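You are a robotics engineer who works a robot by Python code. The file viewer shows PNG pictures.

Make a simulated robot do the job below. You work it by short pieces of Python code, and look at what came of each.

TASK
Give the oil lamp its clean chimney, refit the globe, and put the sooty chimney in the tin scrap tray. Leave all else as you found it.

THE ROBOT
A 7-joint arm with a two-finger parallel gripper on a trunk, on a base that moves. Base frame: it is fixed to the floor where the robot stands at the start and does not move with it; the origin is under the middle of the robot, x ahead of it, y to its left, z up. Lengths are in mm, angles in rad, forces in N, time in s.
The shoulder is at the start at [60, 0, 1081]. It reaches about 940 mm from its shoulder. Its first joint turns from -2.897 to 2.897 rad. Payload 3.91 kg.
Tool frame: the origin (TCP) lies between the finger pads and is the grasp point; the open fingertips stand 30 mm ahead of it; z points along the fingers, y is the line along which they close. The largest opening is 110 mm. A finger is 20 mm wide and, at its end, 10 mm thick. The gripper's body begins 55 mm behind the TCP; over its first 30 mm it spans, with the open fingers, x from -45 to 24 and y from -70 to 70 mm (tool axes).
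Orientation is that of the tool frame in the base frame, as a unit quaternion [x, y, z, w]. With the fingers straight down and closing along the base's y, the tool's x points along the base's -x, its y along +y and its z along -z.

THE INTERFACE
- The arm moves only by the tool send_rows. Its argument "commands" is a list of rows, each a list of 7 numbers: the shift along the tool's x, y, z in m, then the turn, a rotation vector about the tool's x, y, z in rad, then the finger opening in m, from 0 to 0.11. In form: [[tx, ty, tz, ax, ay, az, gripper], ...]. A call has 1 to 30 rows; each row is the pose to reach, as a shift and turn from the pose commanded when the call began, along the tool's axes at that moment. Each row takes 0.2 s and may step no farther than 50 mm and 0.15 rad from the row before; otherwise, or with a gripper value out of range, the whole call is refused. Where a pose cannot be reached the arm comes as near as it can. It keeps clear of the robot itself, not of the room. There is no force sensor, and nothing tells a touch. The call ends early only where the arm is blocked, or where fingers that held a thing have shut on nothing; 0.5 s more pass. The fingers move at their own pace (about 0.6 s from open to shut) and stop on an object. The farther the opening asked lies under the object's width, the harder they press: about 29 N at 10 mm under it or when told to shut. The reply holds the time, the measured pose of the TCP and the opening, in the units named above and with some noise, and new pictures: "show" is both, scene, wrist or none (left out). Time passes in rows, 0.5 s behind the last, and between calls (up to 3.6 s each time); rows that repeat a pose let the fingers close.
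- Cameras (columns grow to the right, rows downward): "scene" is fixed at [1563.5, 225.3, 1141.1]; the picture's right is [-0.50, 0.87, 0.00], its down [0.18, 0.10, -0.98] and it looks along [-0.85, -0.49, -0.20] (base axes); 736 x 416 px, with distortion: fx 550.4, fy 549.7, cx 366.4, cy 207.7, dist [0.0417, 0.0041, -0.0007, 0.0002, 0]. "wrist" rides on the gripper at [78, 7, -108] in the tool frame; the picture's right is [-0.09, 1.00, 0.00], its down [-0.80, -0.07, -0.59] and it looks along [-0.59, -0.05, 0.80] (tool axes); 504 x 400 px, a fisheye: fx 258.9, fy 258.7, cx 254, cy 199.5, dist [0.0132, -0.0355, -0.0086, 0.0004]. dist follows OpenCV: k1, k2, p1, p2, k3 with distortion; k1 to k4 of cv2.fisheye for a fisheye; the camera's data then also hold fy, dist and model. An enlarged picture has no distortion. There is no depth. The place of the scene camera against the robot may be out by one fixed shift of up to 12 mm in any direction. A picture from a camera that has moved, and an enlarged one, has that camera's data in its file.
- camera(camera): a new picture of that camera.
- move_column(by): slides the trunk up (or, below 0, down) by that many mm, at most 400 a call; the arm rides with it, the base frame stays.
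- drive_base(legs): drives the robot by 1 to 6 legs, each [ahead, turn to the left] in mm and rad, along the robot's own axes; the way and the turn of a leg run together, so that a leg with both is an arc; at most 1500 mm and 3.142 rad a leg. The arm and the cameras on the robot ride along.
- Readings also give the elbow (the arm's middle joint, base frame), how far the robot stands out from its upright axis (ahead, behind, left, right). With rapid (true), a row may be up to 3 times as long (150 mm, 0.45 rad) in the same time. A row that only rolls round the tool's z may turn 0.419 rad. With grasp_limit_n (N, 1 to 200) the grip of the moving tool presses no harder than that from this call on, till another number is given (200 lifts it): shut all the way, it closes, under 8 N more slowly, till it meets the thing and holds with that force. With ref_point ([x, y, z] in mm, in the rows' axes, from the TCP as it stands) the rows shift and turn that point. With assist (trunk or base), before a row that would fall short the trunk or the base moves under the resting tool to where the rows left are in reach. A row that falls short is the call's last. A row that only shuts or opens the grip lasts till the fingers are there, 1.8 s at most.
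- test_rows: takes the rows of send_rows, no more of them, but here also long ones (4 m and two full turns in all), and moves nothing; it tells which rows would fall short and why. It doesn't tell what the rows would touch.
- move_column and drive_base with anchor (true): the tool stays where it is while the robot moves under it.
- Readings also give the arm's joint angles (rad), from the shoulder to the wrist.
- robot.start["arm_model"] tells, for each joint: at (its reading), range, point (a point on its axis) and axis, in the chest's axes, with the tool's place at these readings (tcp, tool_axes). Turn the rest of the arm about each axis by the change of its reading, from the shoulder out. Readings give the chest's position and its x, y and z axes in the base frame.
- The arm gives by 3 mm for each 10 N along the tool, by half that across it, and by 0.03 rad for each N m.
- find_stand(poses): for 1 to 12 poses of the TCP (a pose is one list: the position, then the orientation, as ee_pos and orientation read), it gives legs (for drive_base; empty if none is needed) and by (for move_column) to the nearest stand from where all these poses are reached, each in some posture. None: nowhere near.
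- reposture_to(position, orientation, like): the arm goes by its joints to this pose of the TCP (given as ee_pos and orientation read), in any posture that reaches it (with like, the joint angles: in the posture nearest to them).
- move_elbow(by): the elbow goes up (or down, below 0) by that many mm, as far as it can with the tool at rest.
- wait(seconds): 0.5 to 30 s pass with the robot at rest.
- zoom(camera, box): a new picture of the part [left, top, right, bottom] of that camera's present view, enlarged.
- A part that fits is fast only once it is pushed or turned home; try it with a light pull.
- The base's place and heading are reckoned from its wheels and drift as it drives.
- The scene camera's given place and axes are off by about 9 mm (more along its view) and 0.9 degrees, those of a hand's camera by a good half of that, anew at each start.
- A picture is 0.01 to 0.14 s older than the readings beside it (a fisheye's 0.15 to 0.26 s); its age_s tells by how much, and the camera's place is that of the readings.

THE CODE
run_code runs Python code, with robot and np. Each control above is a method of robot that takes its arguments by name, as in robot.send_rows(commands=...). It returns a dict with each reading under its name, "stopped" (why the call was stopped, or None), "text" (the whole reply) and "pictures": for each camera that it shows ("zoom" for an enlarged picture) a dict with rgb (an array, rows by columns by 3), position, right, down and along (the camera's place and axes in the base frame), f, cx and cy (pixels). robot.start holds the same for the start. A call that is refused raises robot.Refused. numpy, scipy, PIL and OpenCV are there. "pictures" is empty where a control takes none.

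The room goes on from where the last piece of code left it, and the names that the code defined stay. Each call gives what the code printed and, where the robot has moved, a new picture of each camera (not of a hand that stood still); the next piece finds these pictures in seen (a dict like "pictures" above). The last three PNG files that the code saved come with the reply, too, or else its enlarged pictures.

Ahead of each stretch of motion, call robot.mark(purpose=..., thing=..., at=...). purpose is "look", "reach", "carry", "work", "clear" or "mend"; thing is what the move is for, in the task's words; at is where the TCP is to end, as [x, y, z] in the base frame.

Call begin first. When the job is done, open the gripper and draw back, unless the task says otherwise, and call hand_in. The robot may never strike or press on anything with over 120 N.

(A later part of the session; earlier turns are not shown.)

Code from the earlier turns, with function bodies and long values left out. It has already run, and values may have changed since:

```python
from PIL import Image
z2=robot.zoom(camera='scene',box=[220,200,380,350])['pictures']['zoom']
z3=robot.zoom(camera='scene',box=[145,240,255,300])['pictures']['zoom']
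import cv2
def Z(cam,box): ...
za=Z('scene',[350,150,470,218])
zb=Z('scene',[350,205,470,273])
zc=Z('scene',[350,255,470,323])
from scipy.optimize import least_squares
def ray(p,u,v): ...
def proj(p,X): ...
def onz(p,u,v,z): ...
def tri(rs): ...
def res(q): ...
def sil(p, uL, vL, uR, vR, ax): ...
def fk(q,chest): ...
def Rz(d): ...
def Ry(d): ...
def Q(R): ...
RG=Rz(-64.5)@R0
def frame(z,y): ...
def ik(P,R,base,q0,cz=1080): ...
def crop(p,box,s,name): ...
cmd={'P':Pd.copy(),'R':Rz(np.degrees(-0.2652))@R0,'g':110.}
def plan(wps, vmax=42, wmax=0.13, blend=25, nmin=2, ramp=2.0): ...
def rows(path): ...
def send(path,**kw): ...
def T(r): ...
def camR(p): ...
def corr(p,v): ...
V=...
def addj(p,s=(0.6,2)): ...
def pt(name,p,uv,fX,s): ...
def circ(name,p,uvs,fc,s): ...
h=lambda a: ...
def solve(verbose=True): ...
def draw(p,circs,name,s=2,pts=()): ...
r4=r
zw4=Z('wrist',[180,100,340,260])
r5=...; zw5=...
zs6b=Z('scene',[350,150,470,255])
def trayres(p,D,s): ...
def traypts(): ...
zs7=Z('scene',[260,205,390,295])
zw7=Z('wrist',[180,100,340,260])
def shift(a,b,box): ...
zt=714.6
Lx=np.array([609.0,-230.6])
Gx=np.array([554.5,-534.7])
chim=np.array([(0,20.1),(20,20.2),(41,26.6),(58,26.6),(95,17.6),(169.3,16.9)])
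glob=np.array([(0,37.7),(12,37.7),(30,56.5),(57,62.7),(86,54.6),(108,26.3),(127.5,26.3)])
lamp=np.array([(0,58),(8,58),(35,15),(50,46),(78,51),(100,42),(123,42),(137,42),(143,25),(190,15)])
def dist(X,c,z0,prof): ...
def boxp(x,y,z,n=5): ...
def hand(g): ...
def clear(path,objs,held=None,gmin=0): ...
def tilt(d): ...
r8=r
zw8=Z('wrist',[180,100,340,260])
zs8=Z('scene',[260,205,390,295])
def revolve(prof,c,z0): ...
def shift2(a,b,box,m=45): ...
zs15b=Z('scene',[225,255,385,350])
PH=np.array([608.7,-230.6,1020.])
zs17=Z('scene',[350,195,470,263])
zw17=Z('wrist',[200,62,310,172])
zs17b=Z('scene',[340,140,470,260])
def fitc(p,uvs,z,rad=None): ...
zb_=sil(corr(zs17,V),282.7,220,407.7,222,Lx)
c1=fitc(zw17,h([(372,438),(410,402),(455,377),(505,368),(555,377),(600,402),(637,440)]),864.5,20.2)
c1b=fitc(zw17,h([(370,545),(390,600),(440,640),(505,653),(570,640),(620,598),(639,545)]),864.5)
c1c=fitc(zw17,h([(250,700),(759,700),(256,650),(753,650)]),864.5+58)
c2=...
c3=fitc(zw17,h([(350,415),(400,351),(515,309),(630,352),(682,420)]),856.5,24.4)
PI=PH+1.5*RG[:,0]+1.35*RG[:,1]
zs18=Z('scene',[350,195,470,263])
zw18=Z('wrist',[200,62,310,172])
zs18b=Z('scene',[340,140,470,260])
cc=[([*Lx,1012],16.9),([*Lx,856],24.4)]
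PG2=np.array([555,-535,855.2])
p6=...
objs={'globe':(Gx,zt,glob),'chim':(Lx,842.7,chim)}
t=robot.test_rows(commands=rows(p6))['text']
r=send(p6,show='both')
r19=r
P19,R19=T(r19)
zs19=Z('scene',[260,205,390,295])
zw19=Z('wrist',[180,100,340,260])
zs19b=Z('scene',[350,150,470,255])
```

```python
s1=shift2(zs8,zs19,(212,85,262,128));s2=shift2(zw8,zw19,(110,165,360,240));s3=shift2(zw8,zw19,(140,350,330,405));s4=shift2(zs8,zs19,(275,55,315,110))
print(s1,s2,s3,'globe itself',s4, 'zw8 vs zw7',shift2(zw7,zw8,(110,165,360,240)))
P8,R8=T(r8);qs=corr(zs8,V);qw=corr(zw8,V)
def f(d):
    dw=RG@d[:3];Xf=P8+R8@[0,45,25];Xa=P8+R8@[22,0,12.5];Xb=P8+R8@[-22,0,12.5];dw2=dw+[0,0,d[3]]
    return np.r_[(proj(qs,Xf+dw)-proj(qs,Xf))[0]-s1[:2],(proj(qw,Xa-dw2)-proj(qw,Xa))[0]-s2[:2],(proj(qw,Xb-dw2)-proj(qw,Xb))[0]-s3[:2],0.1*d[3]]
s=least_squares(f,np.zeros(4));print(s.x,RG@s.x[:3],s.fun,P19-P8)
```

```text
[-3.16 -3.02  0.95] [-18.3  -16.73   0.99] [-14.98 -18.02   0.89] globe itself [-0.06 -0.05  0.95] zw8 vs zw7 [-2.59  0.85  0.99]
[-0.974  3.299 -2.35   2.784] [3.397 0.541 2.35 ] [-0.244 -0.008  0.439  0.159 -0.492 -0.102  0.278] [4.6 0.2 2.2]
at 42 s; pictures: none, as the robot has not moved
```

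```python
PG3=PG2+RG@[1.0,-3.4,1.0]
r=send([(PG3,RG,66),(PG3,RG,40)],grasp_limit_n=20,show='both');r20=r;P20,R20=T(r20)
zs20=Z('scene',[260,205,390,295]);zw20=Z('wrist',[180,100,340,260])
print('vs held',shift2(zw7,zw20,(110,165,360,240)),shift2(zw7,zw20,(140,350,330,405)),'finger',shift2(zs7,zs20,(215,85,265,125)),'globe',shift2(zs7,zs20,(275,55,315,110)))
held=(revolve(glob,PG3[:2],zt)-PG3)@RG
PH2=np.array([608.7,-230.4,1160.])
p7=plan([(PG3+[0,0,70],RG,40),([583,-375,1190],RG,40),(PH2+[0,0,32],RG,40),(PH2+[0,0,3],RG,40)],blend=35,vmax=40,ramp=2.5)+[(PH2,RG,40)]
clear(p7,{'chim':(Lx,842.7,chim),'lamp':(Lx,zt,lamp)},held,52)
print(robot.test_rows(commands=rows(p7))['text'])
```

```text
t 43.1 cmd [ 551.501 -535.561  854.2  ] meas-cmd [ 1.399  0.961 -0.6  ] rot [ 0.003 -0.002 -0.   ] gap 52.5 q [0.843, 0.887, 0.136, 1.524, -0.152, 0.744, 0.215]
vs held [0.12 5.23 0.99] [-0.08  4.03  0.99] finger [1.97 0.   0.98] globe [ 0.14 -0.39  0.94]
[ 552. -536.  862.] 40 {'chim': 195, 'lamp': 197} zmin 722.2
[ 552. -536.  885.] 40 {'chim': 197, 'lamp': 197} zmin 745.2
[ 552. -532.  922.] 40 {'chim': 195, 'lamp': 199} zmin 782.5
[ 555. -517.  956.] 40 {'chim': 182, 'lamp': 188} zmin 816.1
[ 559. -497.  988.] 40 {'chim': 172, 'lamp': 174} zmin 848.7
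[ 563. -477. 1021.] 40 {'chim': 166, 'lamp': 164} zmin 881.2
[ 567. -458. 1053.] 40 {'chim': 151, 'lamp': 162} zmin 913.8
[ 571. -438. 1086.] 40 {'chim': 131, 'lamp': 162} zmin 946.3
[ 575. -418. 1118.] 40 {'chim': 114, 'lamp': 169} zmin 978.9
[ 578. -399. 1151.] 40 {'chim': 102, 'lamp': 184} zmin 1011.4
[ 583. -377. 1180.] 40 {'chim': 96, 'lamp': 202} zmin 1040.9
[ 588. -345. 1190.] 40 {'chim': 73, 'lamp': 198} zmin 1050.7
[ 595. -307. 1191.] 40 {'chim': 46, 'lamp': 188} zmin 1051.3
[ 602. -270. 1191.] 40 {'chim': 40, 'lamp': 185} zmin 1051.8
[ 607. -238. 1186.] 40 {'chim': 37, 'lamp': 181} zmin 1046.3
[ 609. -231. 1170.] 40 {'chim': 27, 'lamp': 167} zmin 1030.3
[ 609. -230. 1163.] 40 {'chim': 23, 'lamp': 160} zmin 1023.4
[ 609. -230. 1160.] 40 {'chim': 22, 'lamp': 157} zmin 1020.4
every row is in reach
at 43 s; pictures: scene, wrist, 119_zoom.png, 120_zoom.png
```

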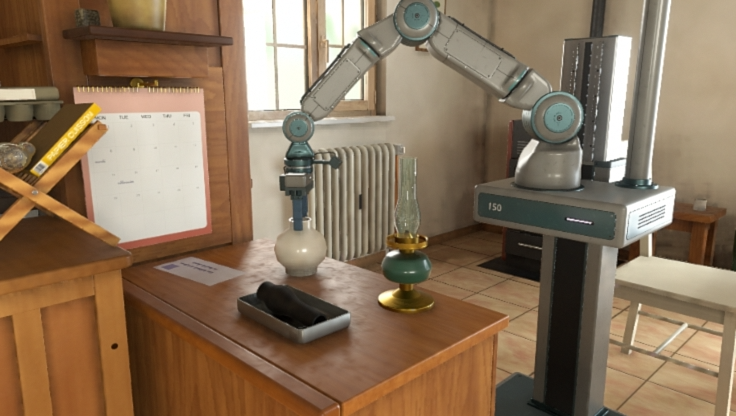

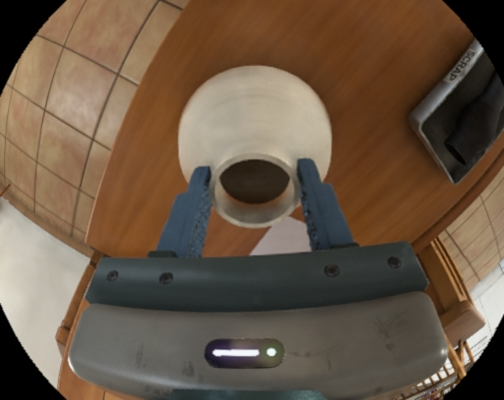

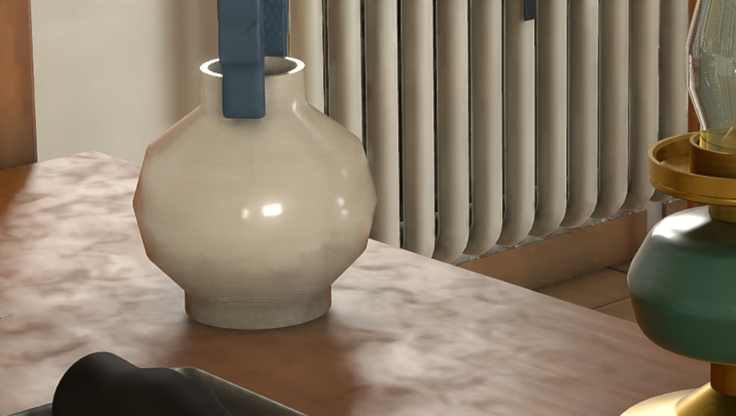

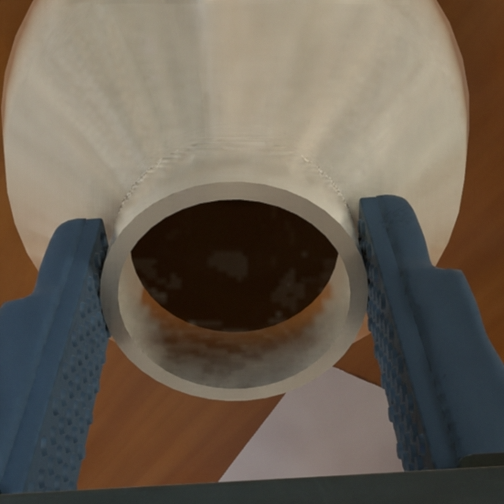

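```python
PH2=np.array([608.4,-229.6,1056.])
robot.mark(purpose='carry',thing='globe',at=[608.4,-229.6,983])
p7=plan([(PG3+[0,0,70],RG,40),([583,-375,1195],RG,40),(PH2+[0,0,146],RG,40),(PH2+[0,0,3],RG,40)],blend=30,vmax=36,ramp=3)+[(PH2,RG,40)]
dmin=[round(dist(p+held@R.T,Lx,842.7,chim),1) for p,R,g in p7];print(len(p7),dmin)
t=robot.test_rows(commands=rows(p7))['text'];assert t.startswith('every') and min(dmin)>7
r=send(p7,show='both');r21=r;P21,R21=T(r21)
zs21=Z('scene',[340,130,470,260]);zw21=Z('wrist',[180,100,340,260]);zs21b=Z('scene',[350,195,470,263]);zw21b=Z('wrist',[200,30,320,130])
print('in hand',shift2(zw20,zw21,(110,165,360,215)))
crop(zs21b,(0,0,736,416),2,'a.png');draw(zw21,[([*Lx,1012],16.9)],'b.png')
```

```text
23 [np.float64(236.8), np.float64(232.5), np.float64(227.9), np.float64(212.6), np.float64(192.8), np.float64(175.4), np.float64(163.1), np.float64(147.0), np.float64(128.8), np.float64(114.1), np.float64(103.4), np.float64(100.2), np.float64(81.7), np.float64(56.9), np.float64(47.9), np.float64(48.9), np.float64(37.3), np.float64(19.6), np.float64(19.3), np.float64(19.0), np.float64(15.5), np.float64(14.1), np.float64(13.4)]
t 48.0 cmd [ 608.4 -229.6 1056. ] meas-cmd [-1.9 -0.4 -0.3] rot [ 0.003 -0.002 -0.   ] gap 52.5 q [0.557, 0.195, 0.377, 2.053, -0.087, 0.908, 0.726]
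in hand [-0.32 -0.05  0.84]
at 48 s; pictures: scene, wrist, a.png, b.png
```

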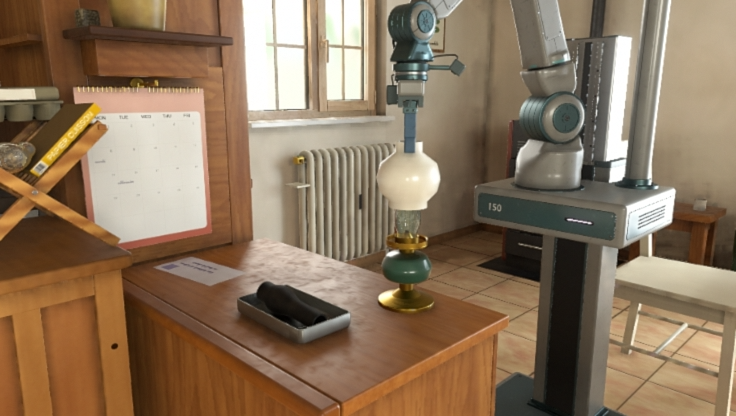

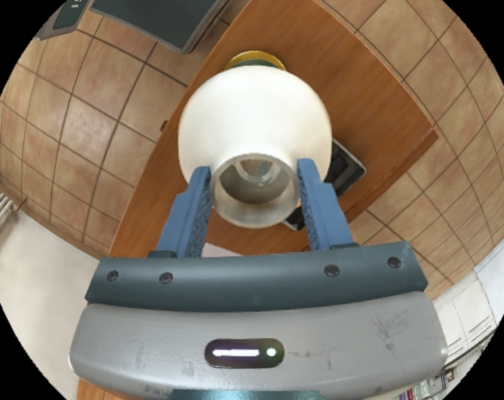

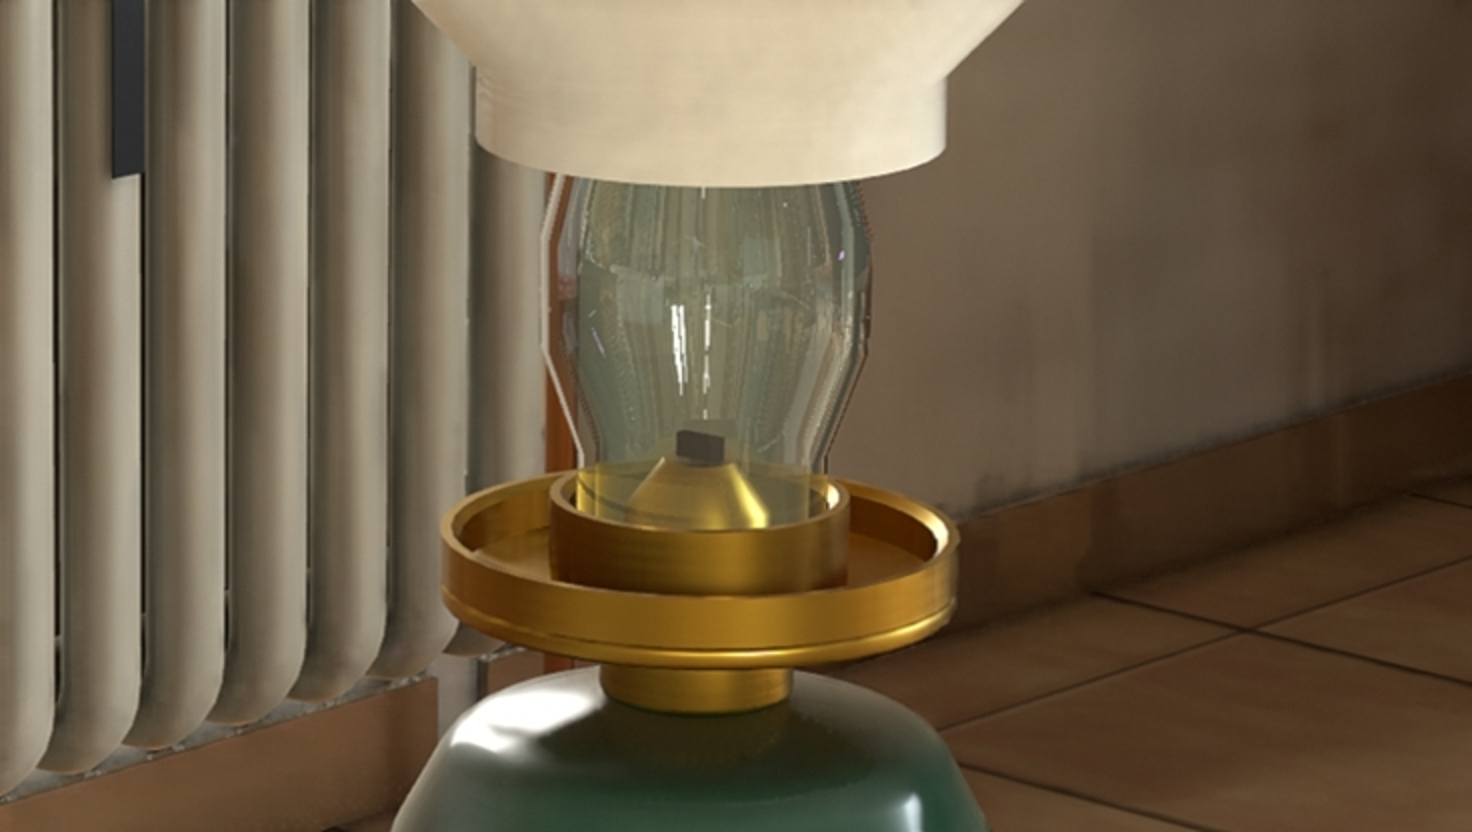

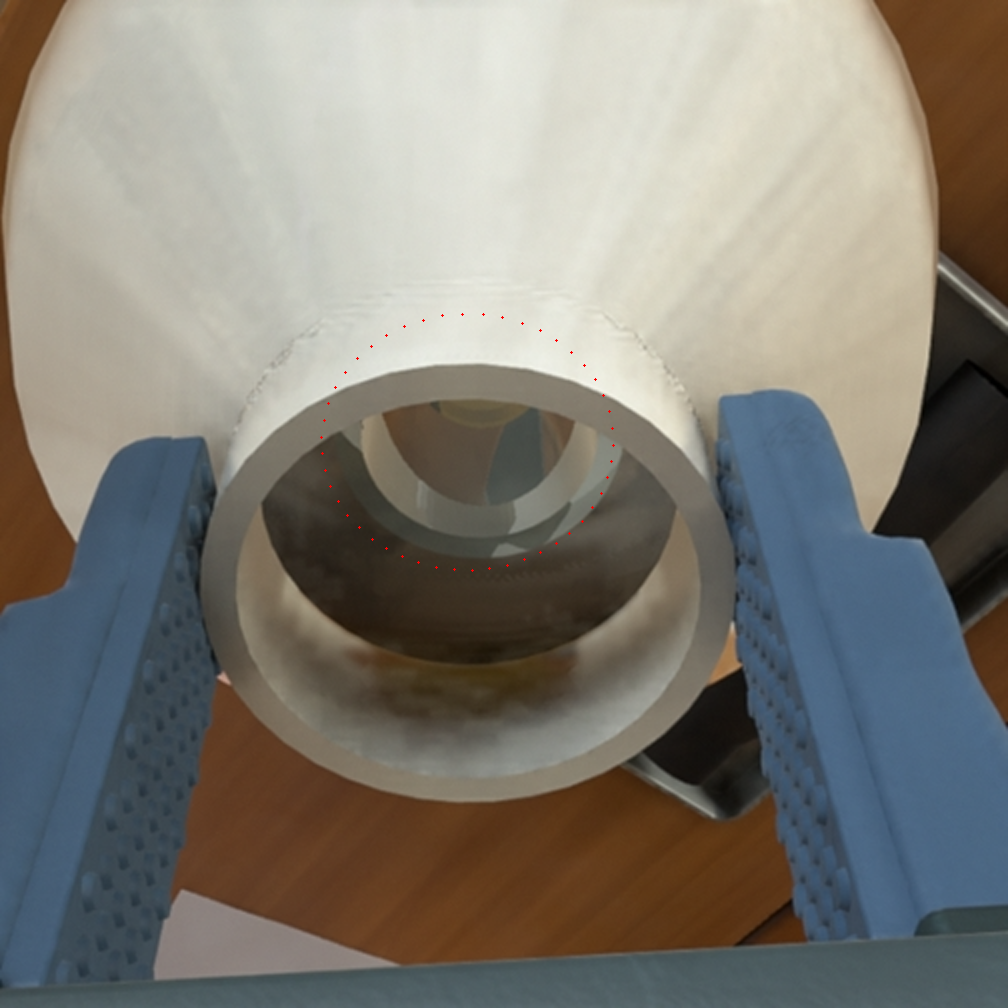

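```python
print('globe foot',sil(corr(zs21b,V),238,70,472.5,73,Lx))
g1=fitc(zw21,h([(201,590),(225,490),(300,412),(380,374),(465,363),(560,378),(650,428),(715,510),(735,590),(700,700),(610,775),(475,802),(340,778),(240,705)]),P21[2]-11.8)
c1=fitc(zw21,h([(335,460),(360,505),(410,543),(480,558),(540,547),(590,513),(620,462)]),1012,16.9)
print(g1,c1,(c1[:2]-g1[:2])@RG[:2,:2],(g1[:2]-P21[:2])@RG[:2,:2])
# same measure when the globe was first lifted
g0=fitc(zw5,[(101,292),(232,176),(367,290),(237,396),(150,202),(325,210),(305,384),(170,385)],r5['ee_pos'][2]-11.8)
c0=fitc(zw5,[(142,315),(228,240),(316,310),(165,262),(292,260),(165,363),(295,358)],1012)
print(g0,c0,(c0[:2]-g0[:2])@RG[:2,:2])
draw(zw21,[([*c1[:2],1012],16.9),([*g1[:2],P21[2]-11.8],g1[2])],'b.png')
draw(zw21b,[([*Lx,zt+7.4],57.5),([*Lx,794],51),([*g1[:2],P21[2]-11.8-70.5],62.7)],'a.png')
```

```text
globe foot [915.3  75.6   1. ]
[ 608.831 -230.544   26.44 ] [ 609.643 -228.572   20.   ] [1.43  1.582] [-1.495  1.87 ]
[ 610.227 -229.631   26.187] [ 610.39  -233.102   17.5  ] [-3.203 -1.347]
at 48 s; pictures: b.png, a.png
```

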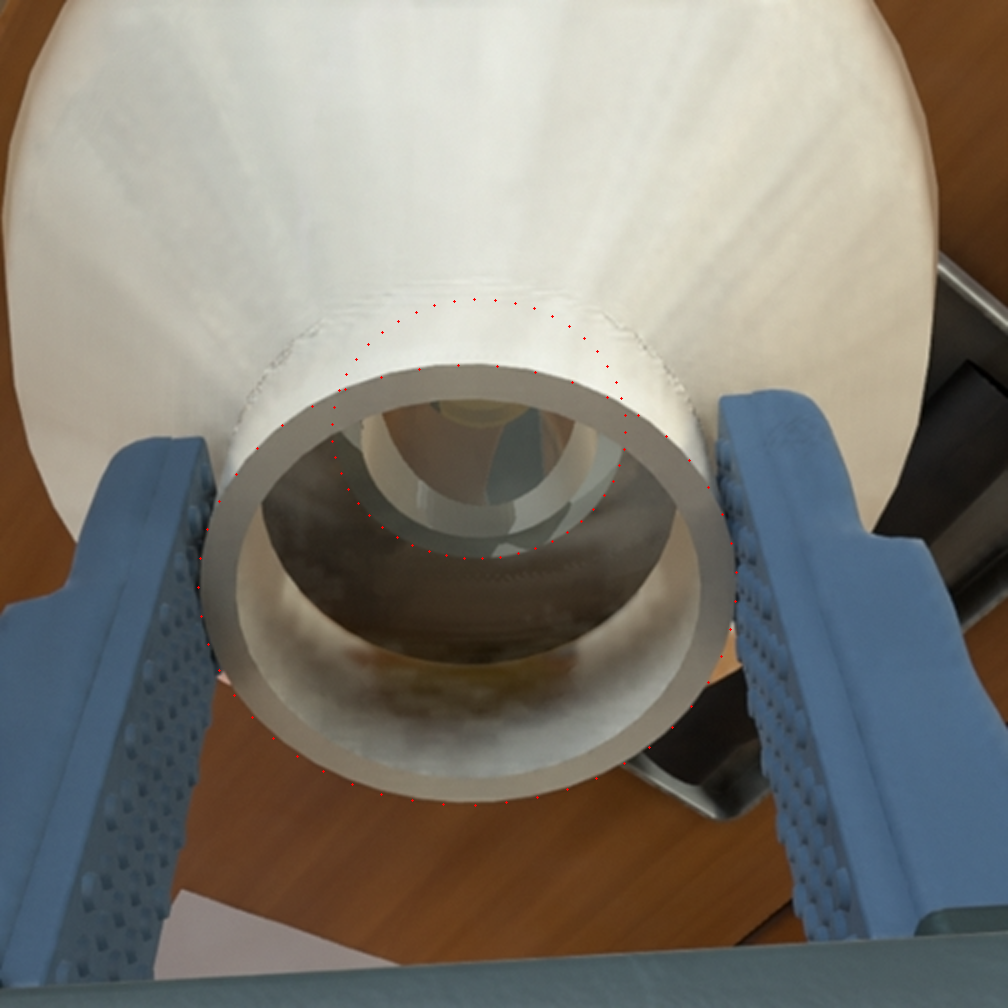

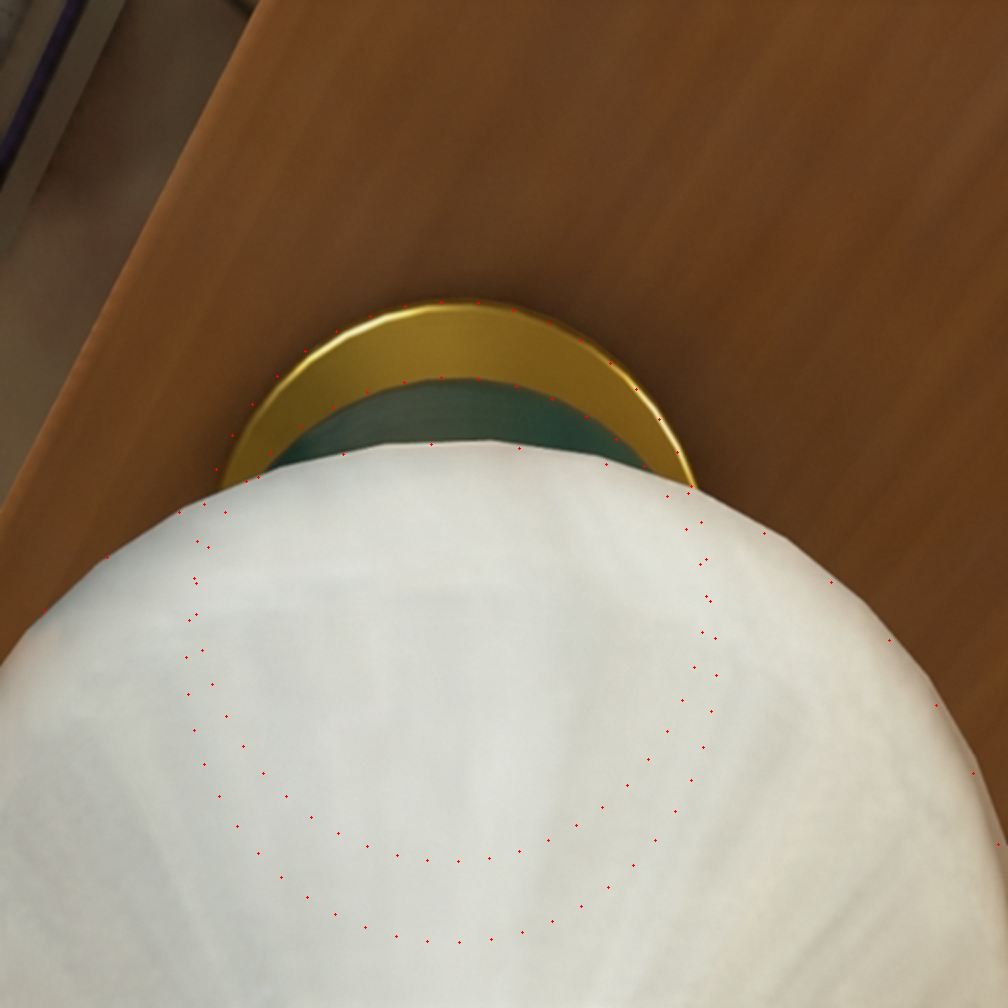

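```python
PJ=PH2-0.6*RG[:,0]+0.9*RG[:,1];PJ[2]=995.
r=send([(PJ+[0,0,k],RG,40) for k in(55,44,31,19,9,2.5,0)],show='both');r22=r;P22,R22=T(r22)
zs22=Z('scene',[340,130,470,260]);zw22=Z('wrist',[180,100,340,260]);zs22b=Z('scene',[350,195,470,263]);zw22b=Z('wrist',[200,30,320,130])
print('in hand',shift2(zw21,zw22,(110,165,360,200)))
crop(zs22b,(0,0,736,416),2,'a.png');draw(zw22,[([*Lx,1012],16.9)],'b.png')
draw(zw22b,[([*Lx,zt+7.4],57.5),([*(P22+RG@[-1.5,1.87,0])[:2],P22[2]-11.8-70.5],62.7)],'c.png')
```

```text
t 49.7 cmd [ 609.471 -229.754  995.   ] meas-cmd [ 0.529  0.954 -1.6  ] rot [ 0.003 -0.002 -0.   ] gap 52.5 q [0.52, 0.305, 0.347, 2.117, -0.147, 0.742, 0.78]
in hand [-0.08 -0.01  0.99]
at 50 s; pictures: scene, wrist, a.png, b.png, c.png
```

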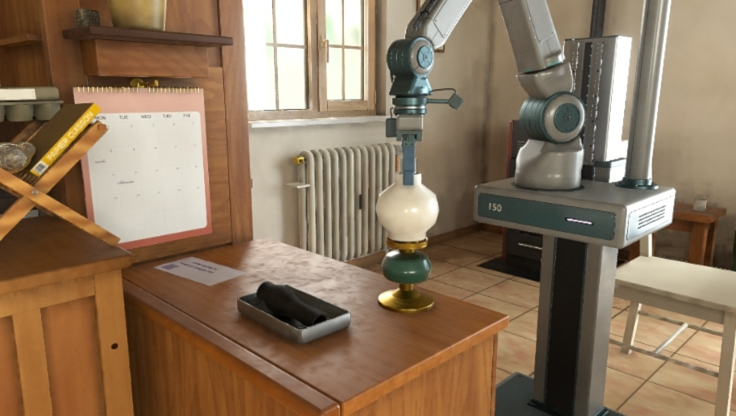

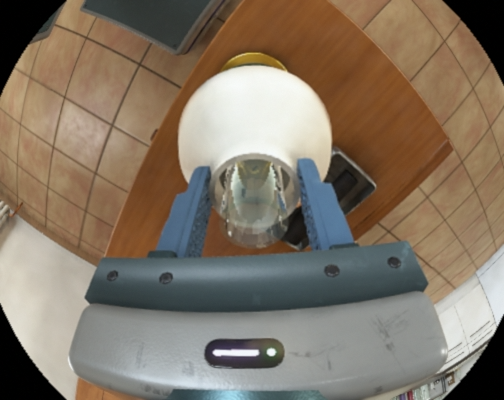

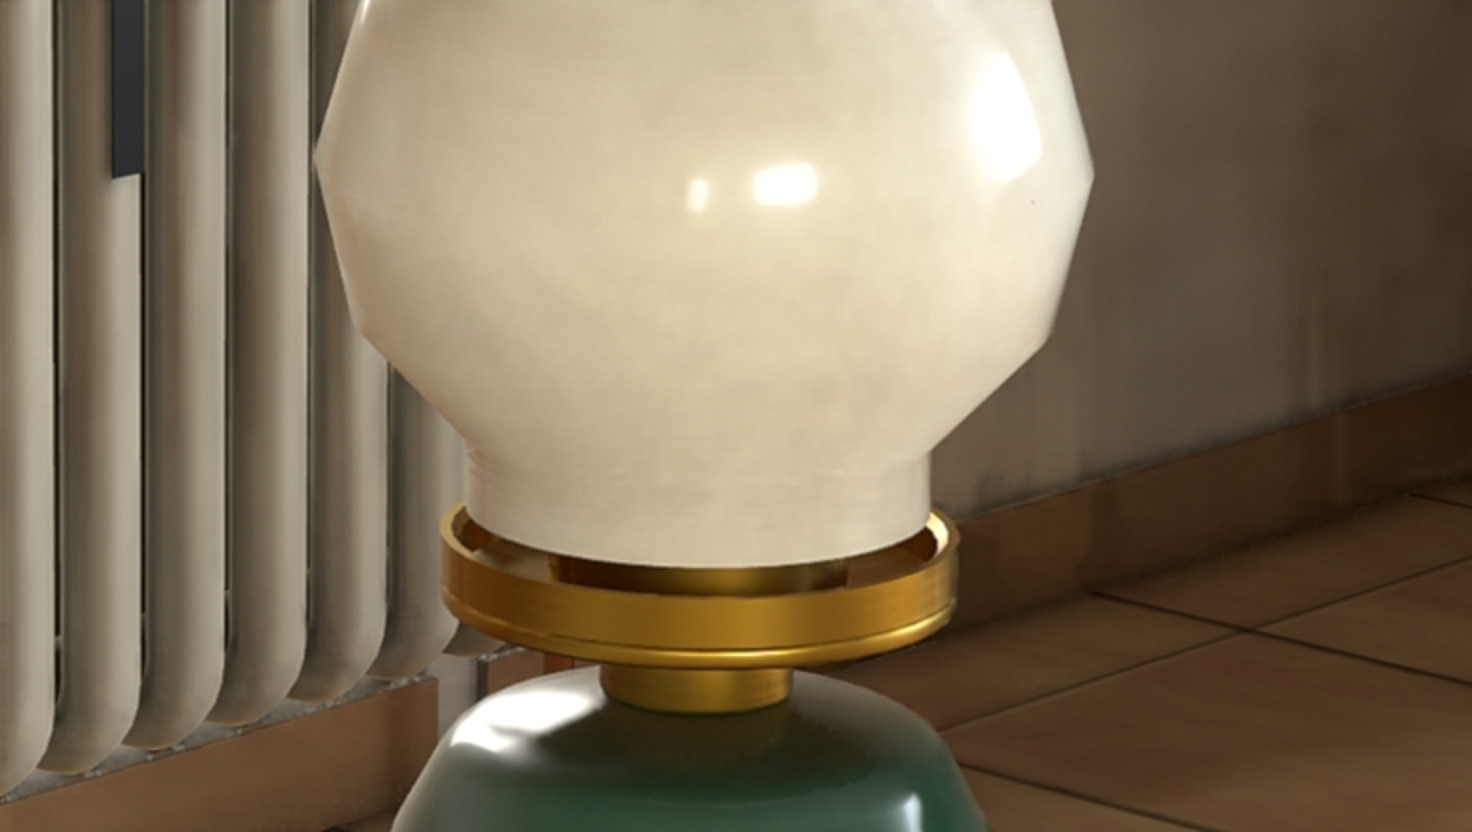

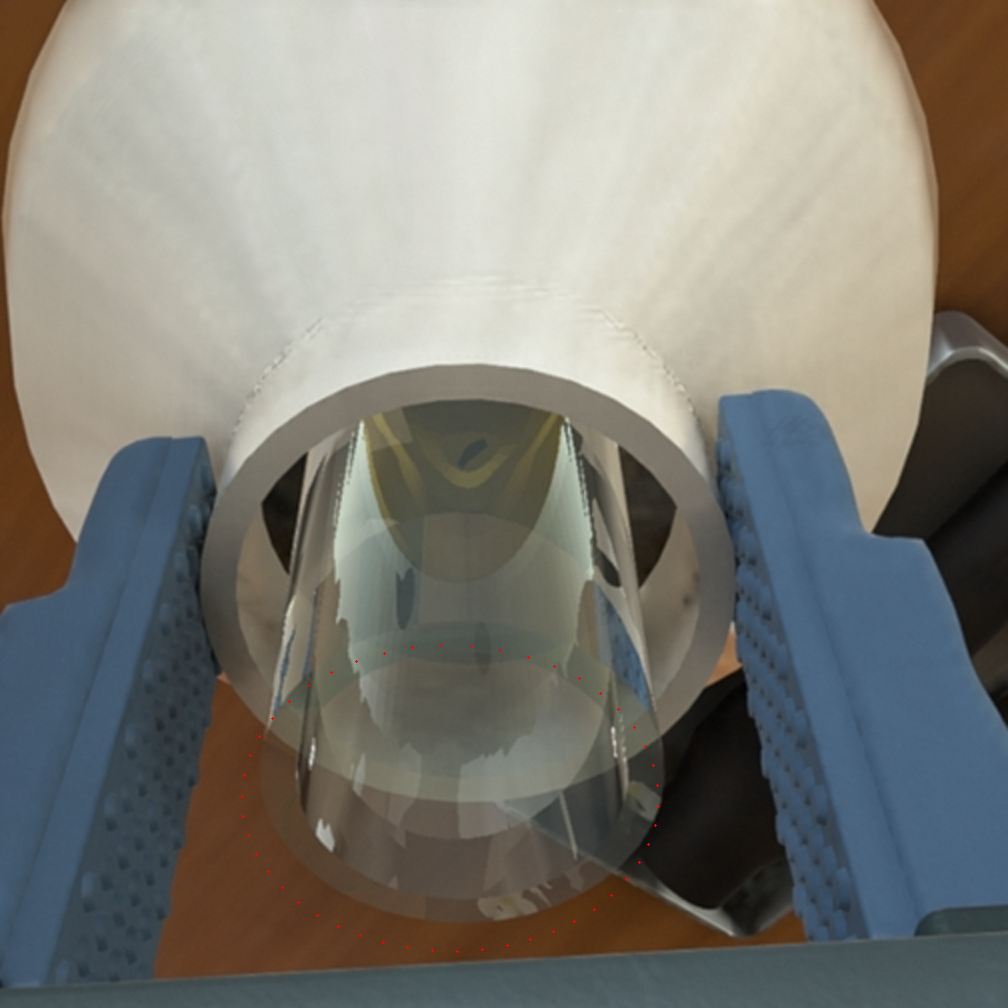

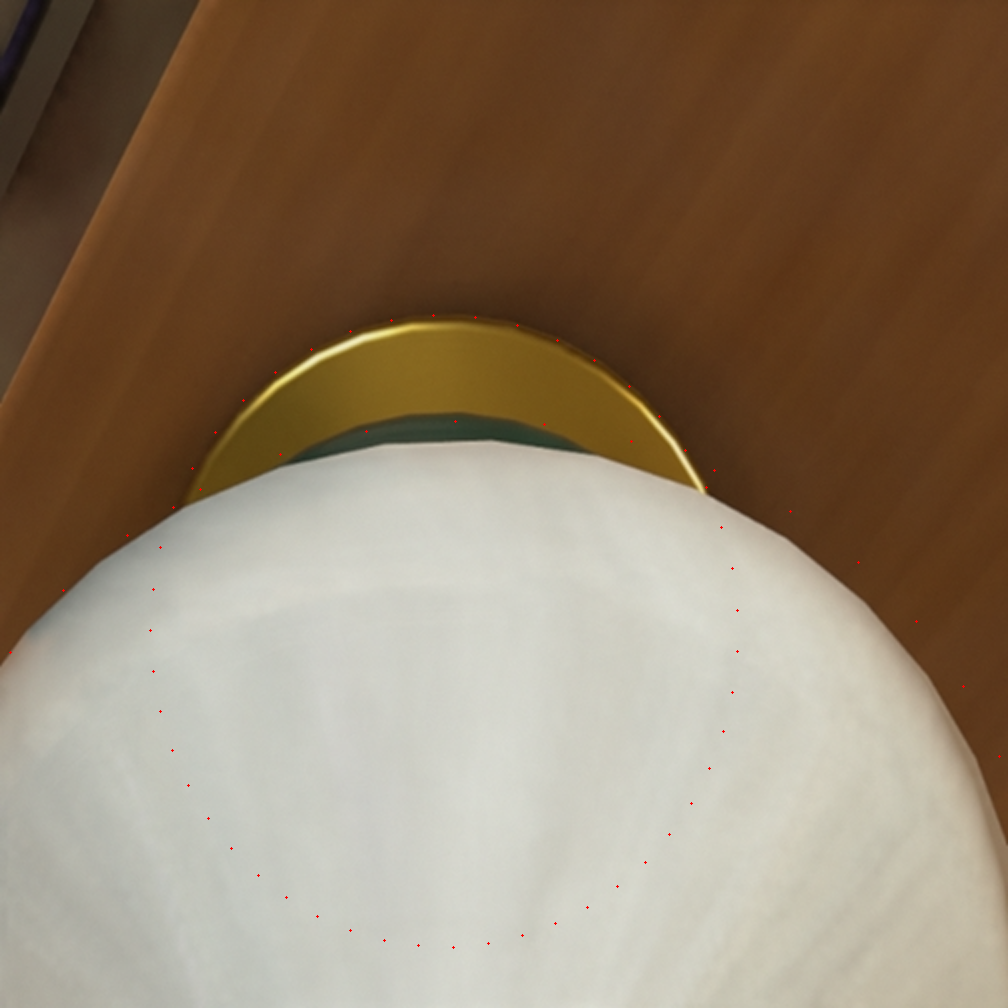

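```python
A=r4['pictures']['wrist'];B=r22['pictures']['wrist']
upz=lambda p:{'rgb':cv2.resize(np.ascontiguousarray(p['rgb'][20:100,200:310]),None,fx=5,fy=5,interpolation=cv2.INTER_CUBIC)}
def footc(p):
    im=upz(p)['rgb'].astype(float);m=(im[...,1]/(im[...,0]+1)>0.72);pts=[]
    for x in range(130,420,8):
        ys=np.where(m[130:270,x])[0]
        if len(ys):pts.append(((x+.5)/5-.5+200,(ys[0]+130)/5-.5+20))
    return pts
for p,rr,zw_ in((A,r4,zw4),(B,r22,zw22)):
    P_,R_=T(rr);c=fitc(p,footc(p),zt+7,57.5);print(c,(c[:2]-(P_+R_@[0,0,140])[:2])@RG[:2,:2])
print('globe in hand',shift2(zw4,zw22,(110,165,360,200)))
Image.fromarray(np.vstack([np.hstack([zw4['rgb'],zw22['rgb']]),np.hstack([upz(A)['rgb'][:,:504],upz(B)['rgb'][:,:504]])])).save('a.png')
```

```text
[ 607.74  -228.684   20.   ] [0.933 0.141]
[ 607.652 -229.956   20.   ] [-0.332 -3.09 ]
globe in hand [0.06 5.83 0.98]
at 50 s; pictures: a.png
```

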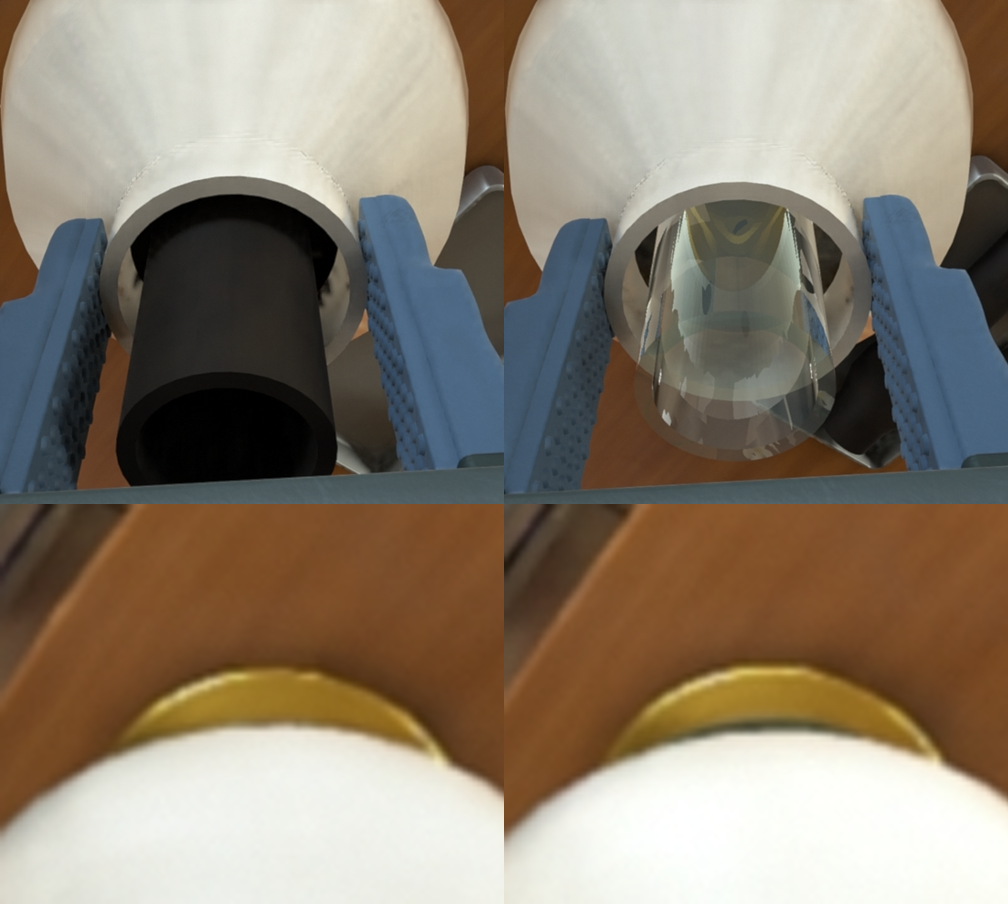

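```python
PK=PJ+0.4*RG[:,0]-1.5*RG[:,1];PK[2]=982.
robot.mark(purpose='carry',thing='globe',at=[float(x) for x in PK])
r=send([(PK+[0,0,k],RG,40) for k in(12,9.5,6.5,3.5,1.2,0)],show='both');r23=r
za23=Z('scene',[350,150,470,218]);zb23=Z('scene',[350,205,470,273]);zw23=Z('wrist',[180,100,340,260])
print('globe vs start',shift2(za,za23,(420,165,560,400)),shift2(zb,zb23,(490,30,570,190)),'ring',shift2(zb,zb23,(215,225,490,300)),'in hand',shift2(zw22,zw23,(110,165,360,200)))
Image.fromarray(np.vstack([np.hstack([za['rgb'],za23['rgb']]),np.hstack([zb['rgb'],zb23['rgb']])])).save('a.png')
```

```text
t 51.0 cmd [ 607.945 -230.039  982.   ] meas-cmd [-0.745  1.339 -0.6  ] rot [ 0.002 -0.001 -0.   ] gap 52.5 q [0.513, 0.325, 0.339, 2.135, -0.159, 0.707, 0.789]
globe vs start [-0.15 -0.6   1.  ] [ 0.12 -0.58  1.  ] ring [-0.14 -0.02  0.98] in hand [ 0.   -0.01  1.  ]
at 51 s; pictures: scene, wrist, a.png
```

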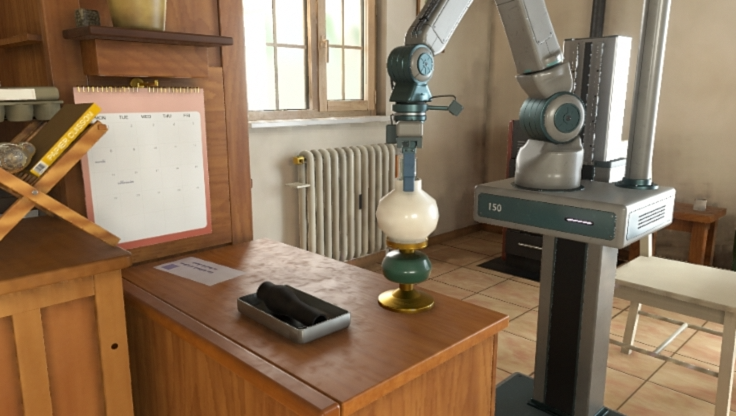

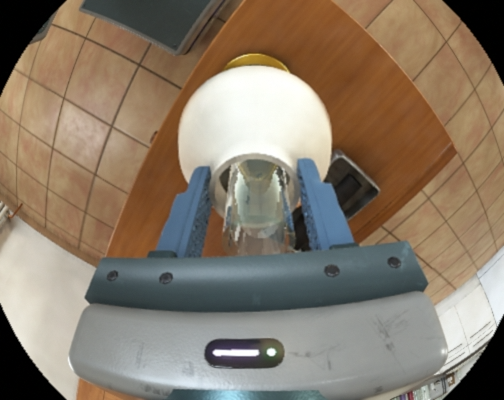

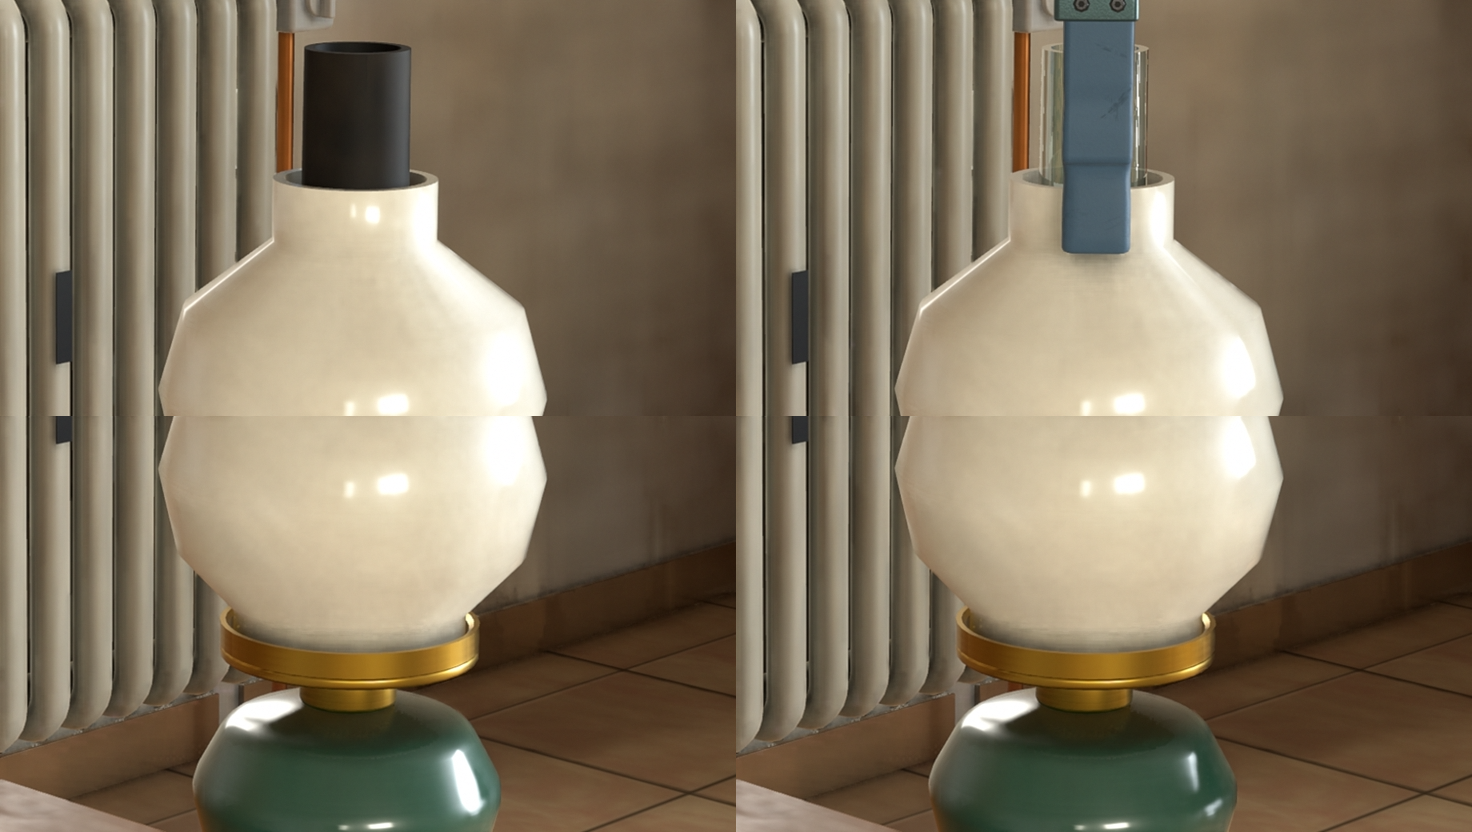

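```python
PE=PK+[-55,-20,165]
robot.mark(purpose='clear',thing='globe',at=[float(x) for x in PE])
cmd['g']=74
p8=[(PK,RG,74)]+plan([(PK+[0,0,95],RG,90),(PE,RG,100)],blend=30,vmax=36)
assert robot.test_rows(commands=rows(p8))['text'].startswith('every')
r=send(p8,show='both');r24=r
za24=Z('scene',[350,150,470,218]);zb24=Z('scene',[350,205,470,273]);zc24=Z('scene',[350,255,470,323]);zt24=Z('scene',[225,255,385,350]);z224=Z('scene',[220,200,380,350]);z324=Z('scene',[145,240,255,300]);zall=Z('scene',[200,140,500,350])
print('globe',shift2(za,za24,(420,165,560,400)),shift2(zb,zb24,(490,30,570,190)),shift2(zb,zb24,(150,30,230,190)),'foot',shift2(zc,zc24,(165,220,525,362)))
print('tray',shift2(z2,z224,(330,345,510,405)),'sooty since laid',shift2(zs15b,zt24,(145,105,470,310)),'envelope',shift2(z3,z324,(60,120,680,310)))
Image.fromarray(np.vstack([np.hstack([za24['rgb'],zt24['rgb']]),np.hstack([zb24['rgb'],zall['rgb']])])).save('a.png')
```

```text
t 53.5 cmd [ 552.945 -250.039 1147.   ] meas-cmd [ 0.255  0.239 -0.3  ] rot [-0.004  0.    -0.   ] gap 99.9 q [0.625, -0.01, 0.288, 2.004, 0.0, 1.145, 0.522]
globe [0.58 0.33 1.  ] [0.12 0.5  1.  ] [ 0.12 -1.24  0.99] foot [0.13 0.05 0.99]
tray [-2.8   6.09  0.73] sooty since laid [ 0.18 -0.24  0.84] envelope [ 0.08 -0.1   0.91]
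at 54 s; pictures: scene, wrist, a.png
```

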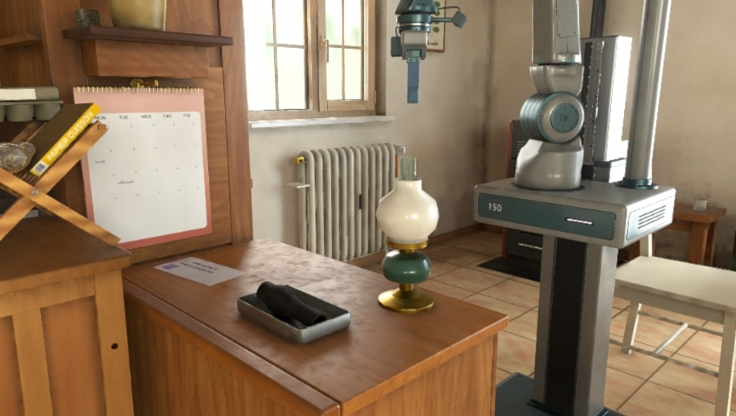

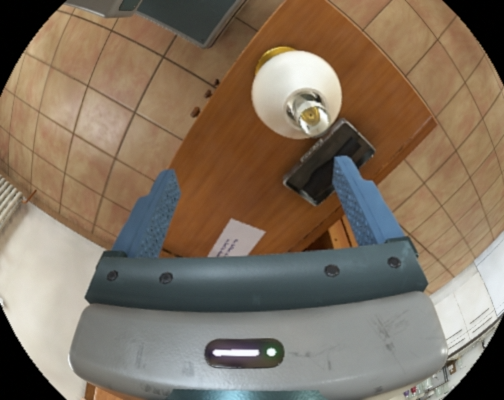

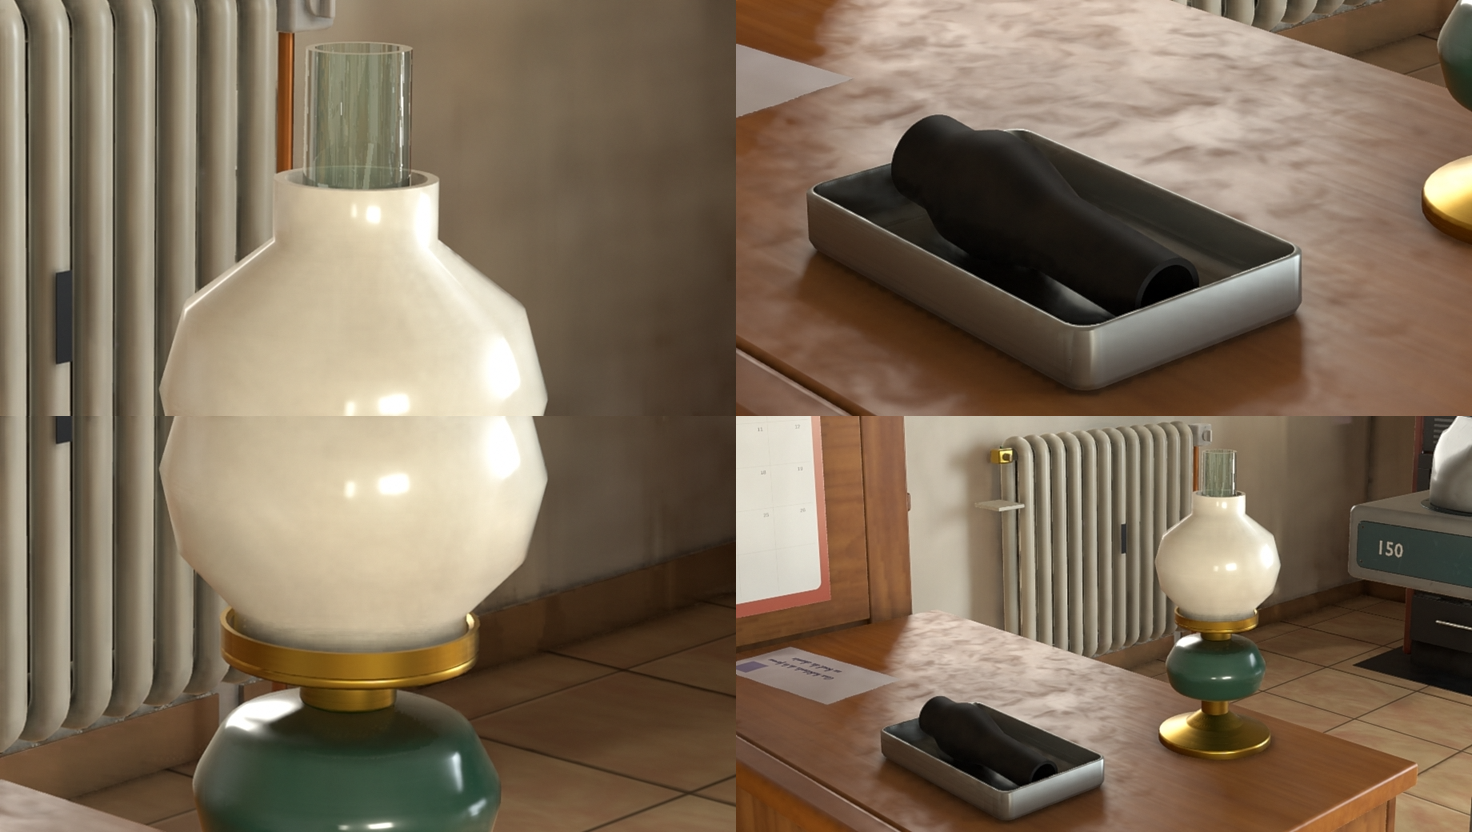

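```python
def ana(a,b):
    g=lambda p:cv2.cvtColor(np.ascontiguousarray(p['rgb']),cv2.COLOR_RGB2GRAY).astype(float)
    A,B=g(a),g(b);B=B*np.median(A)/np.median(B);return np.clip(np.stack([A,B,B],2),0,255).astype(np.uint8)
Image.fromarray(np.vstack([ana(za,za24)[20:336,130:580],ana(zb,zb24)[:310,130:580]])).resize((900,1252),Image.BICUBIC).save('a.png')
Image.fromarray(ana(z2,z224)).resize((1472,832),Image.BICUBIC).save('b.png')
for n,a,b,bx in[('neckR',za,za24,(425,160,470,270)),('shL',za,za24,(176,275,225,330)),('shR',za,za24,(490,275,545,330)),('lowL',zb,zb24,(168,120,205,170)),('lowR',zb,zb24,(495,120,545,175))]:print(n,shift2(a,b,bx))
zwf=Z('wrist',[240,35,355,150]);crop(zwf,(0,0,504,504),2,'c.png')
```

```text
neckR [0.71 0.03 0.99]
shL [-0.2   0.61  0.98]
shR [0.8 0.3 1. ]
lowL [ 0.16 -1.42  0.99]
lowR [-0.27  0.59  1.  ]
at 54 s; pictures: a.png, b.png, c.png
```

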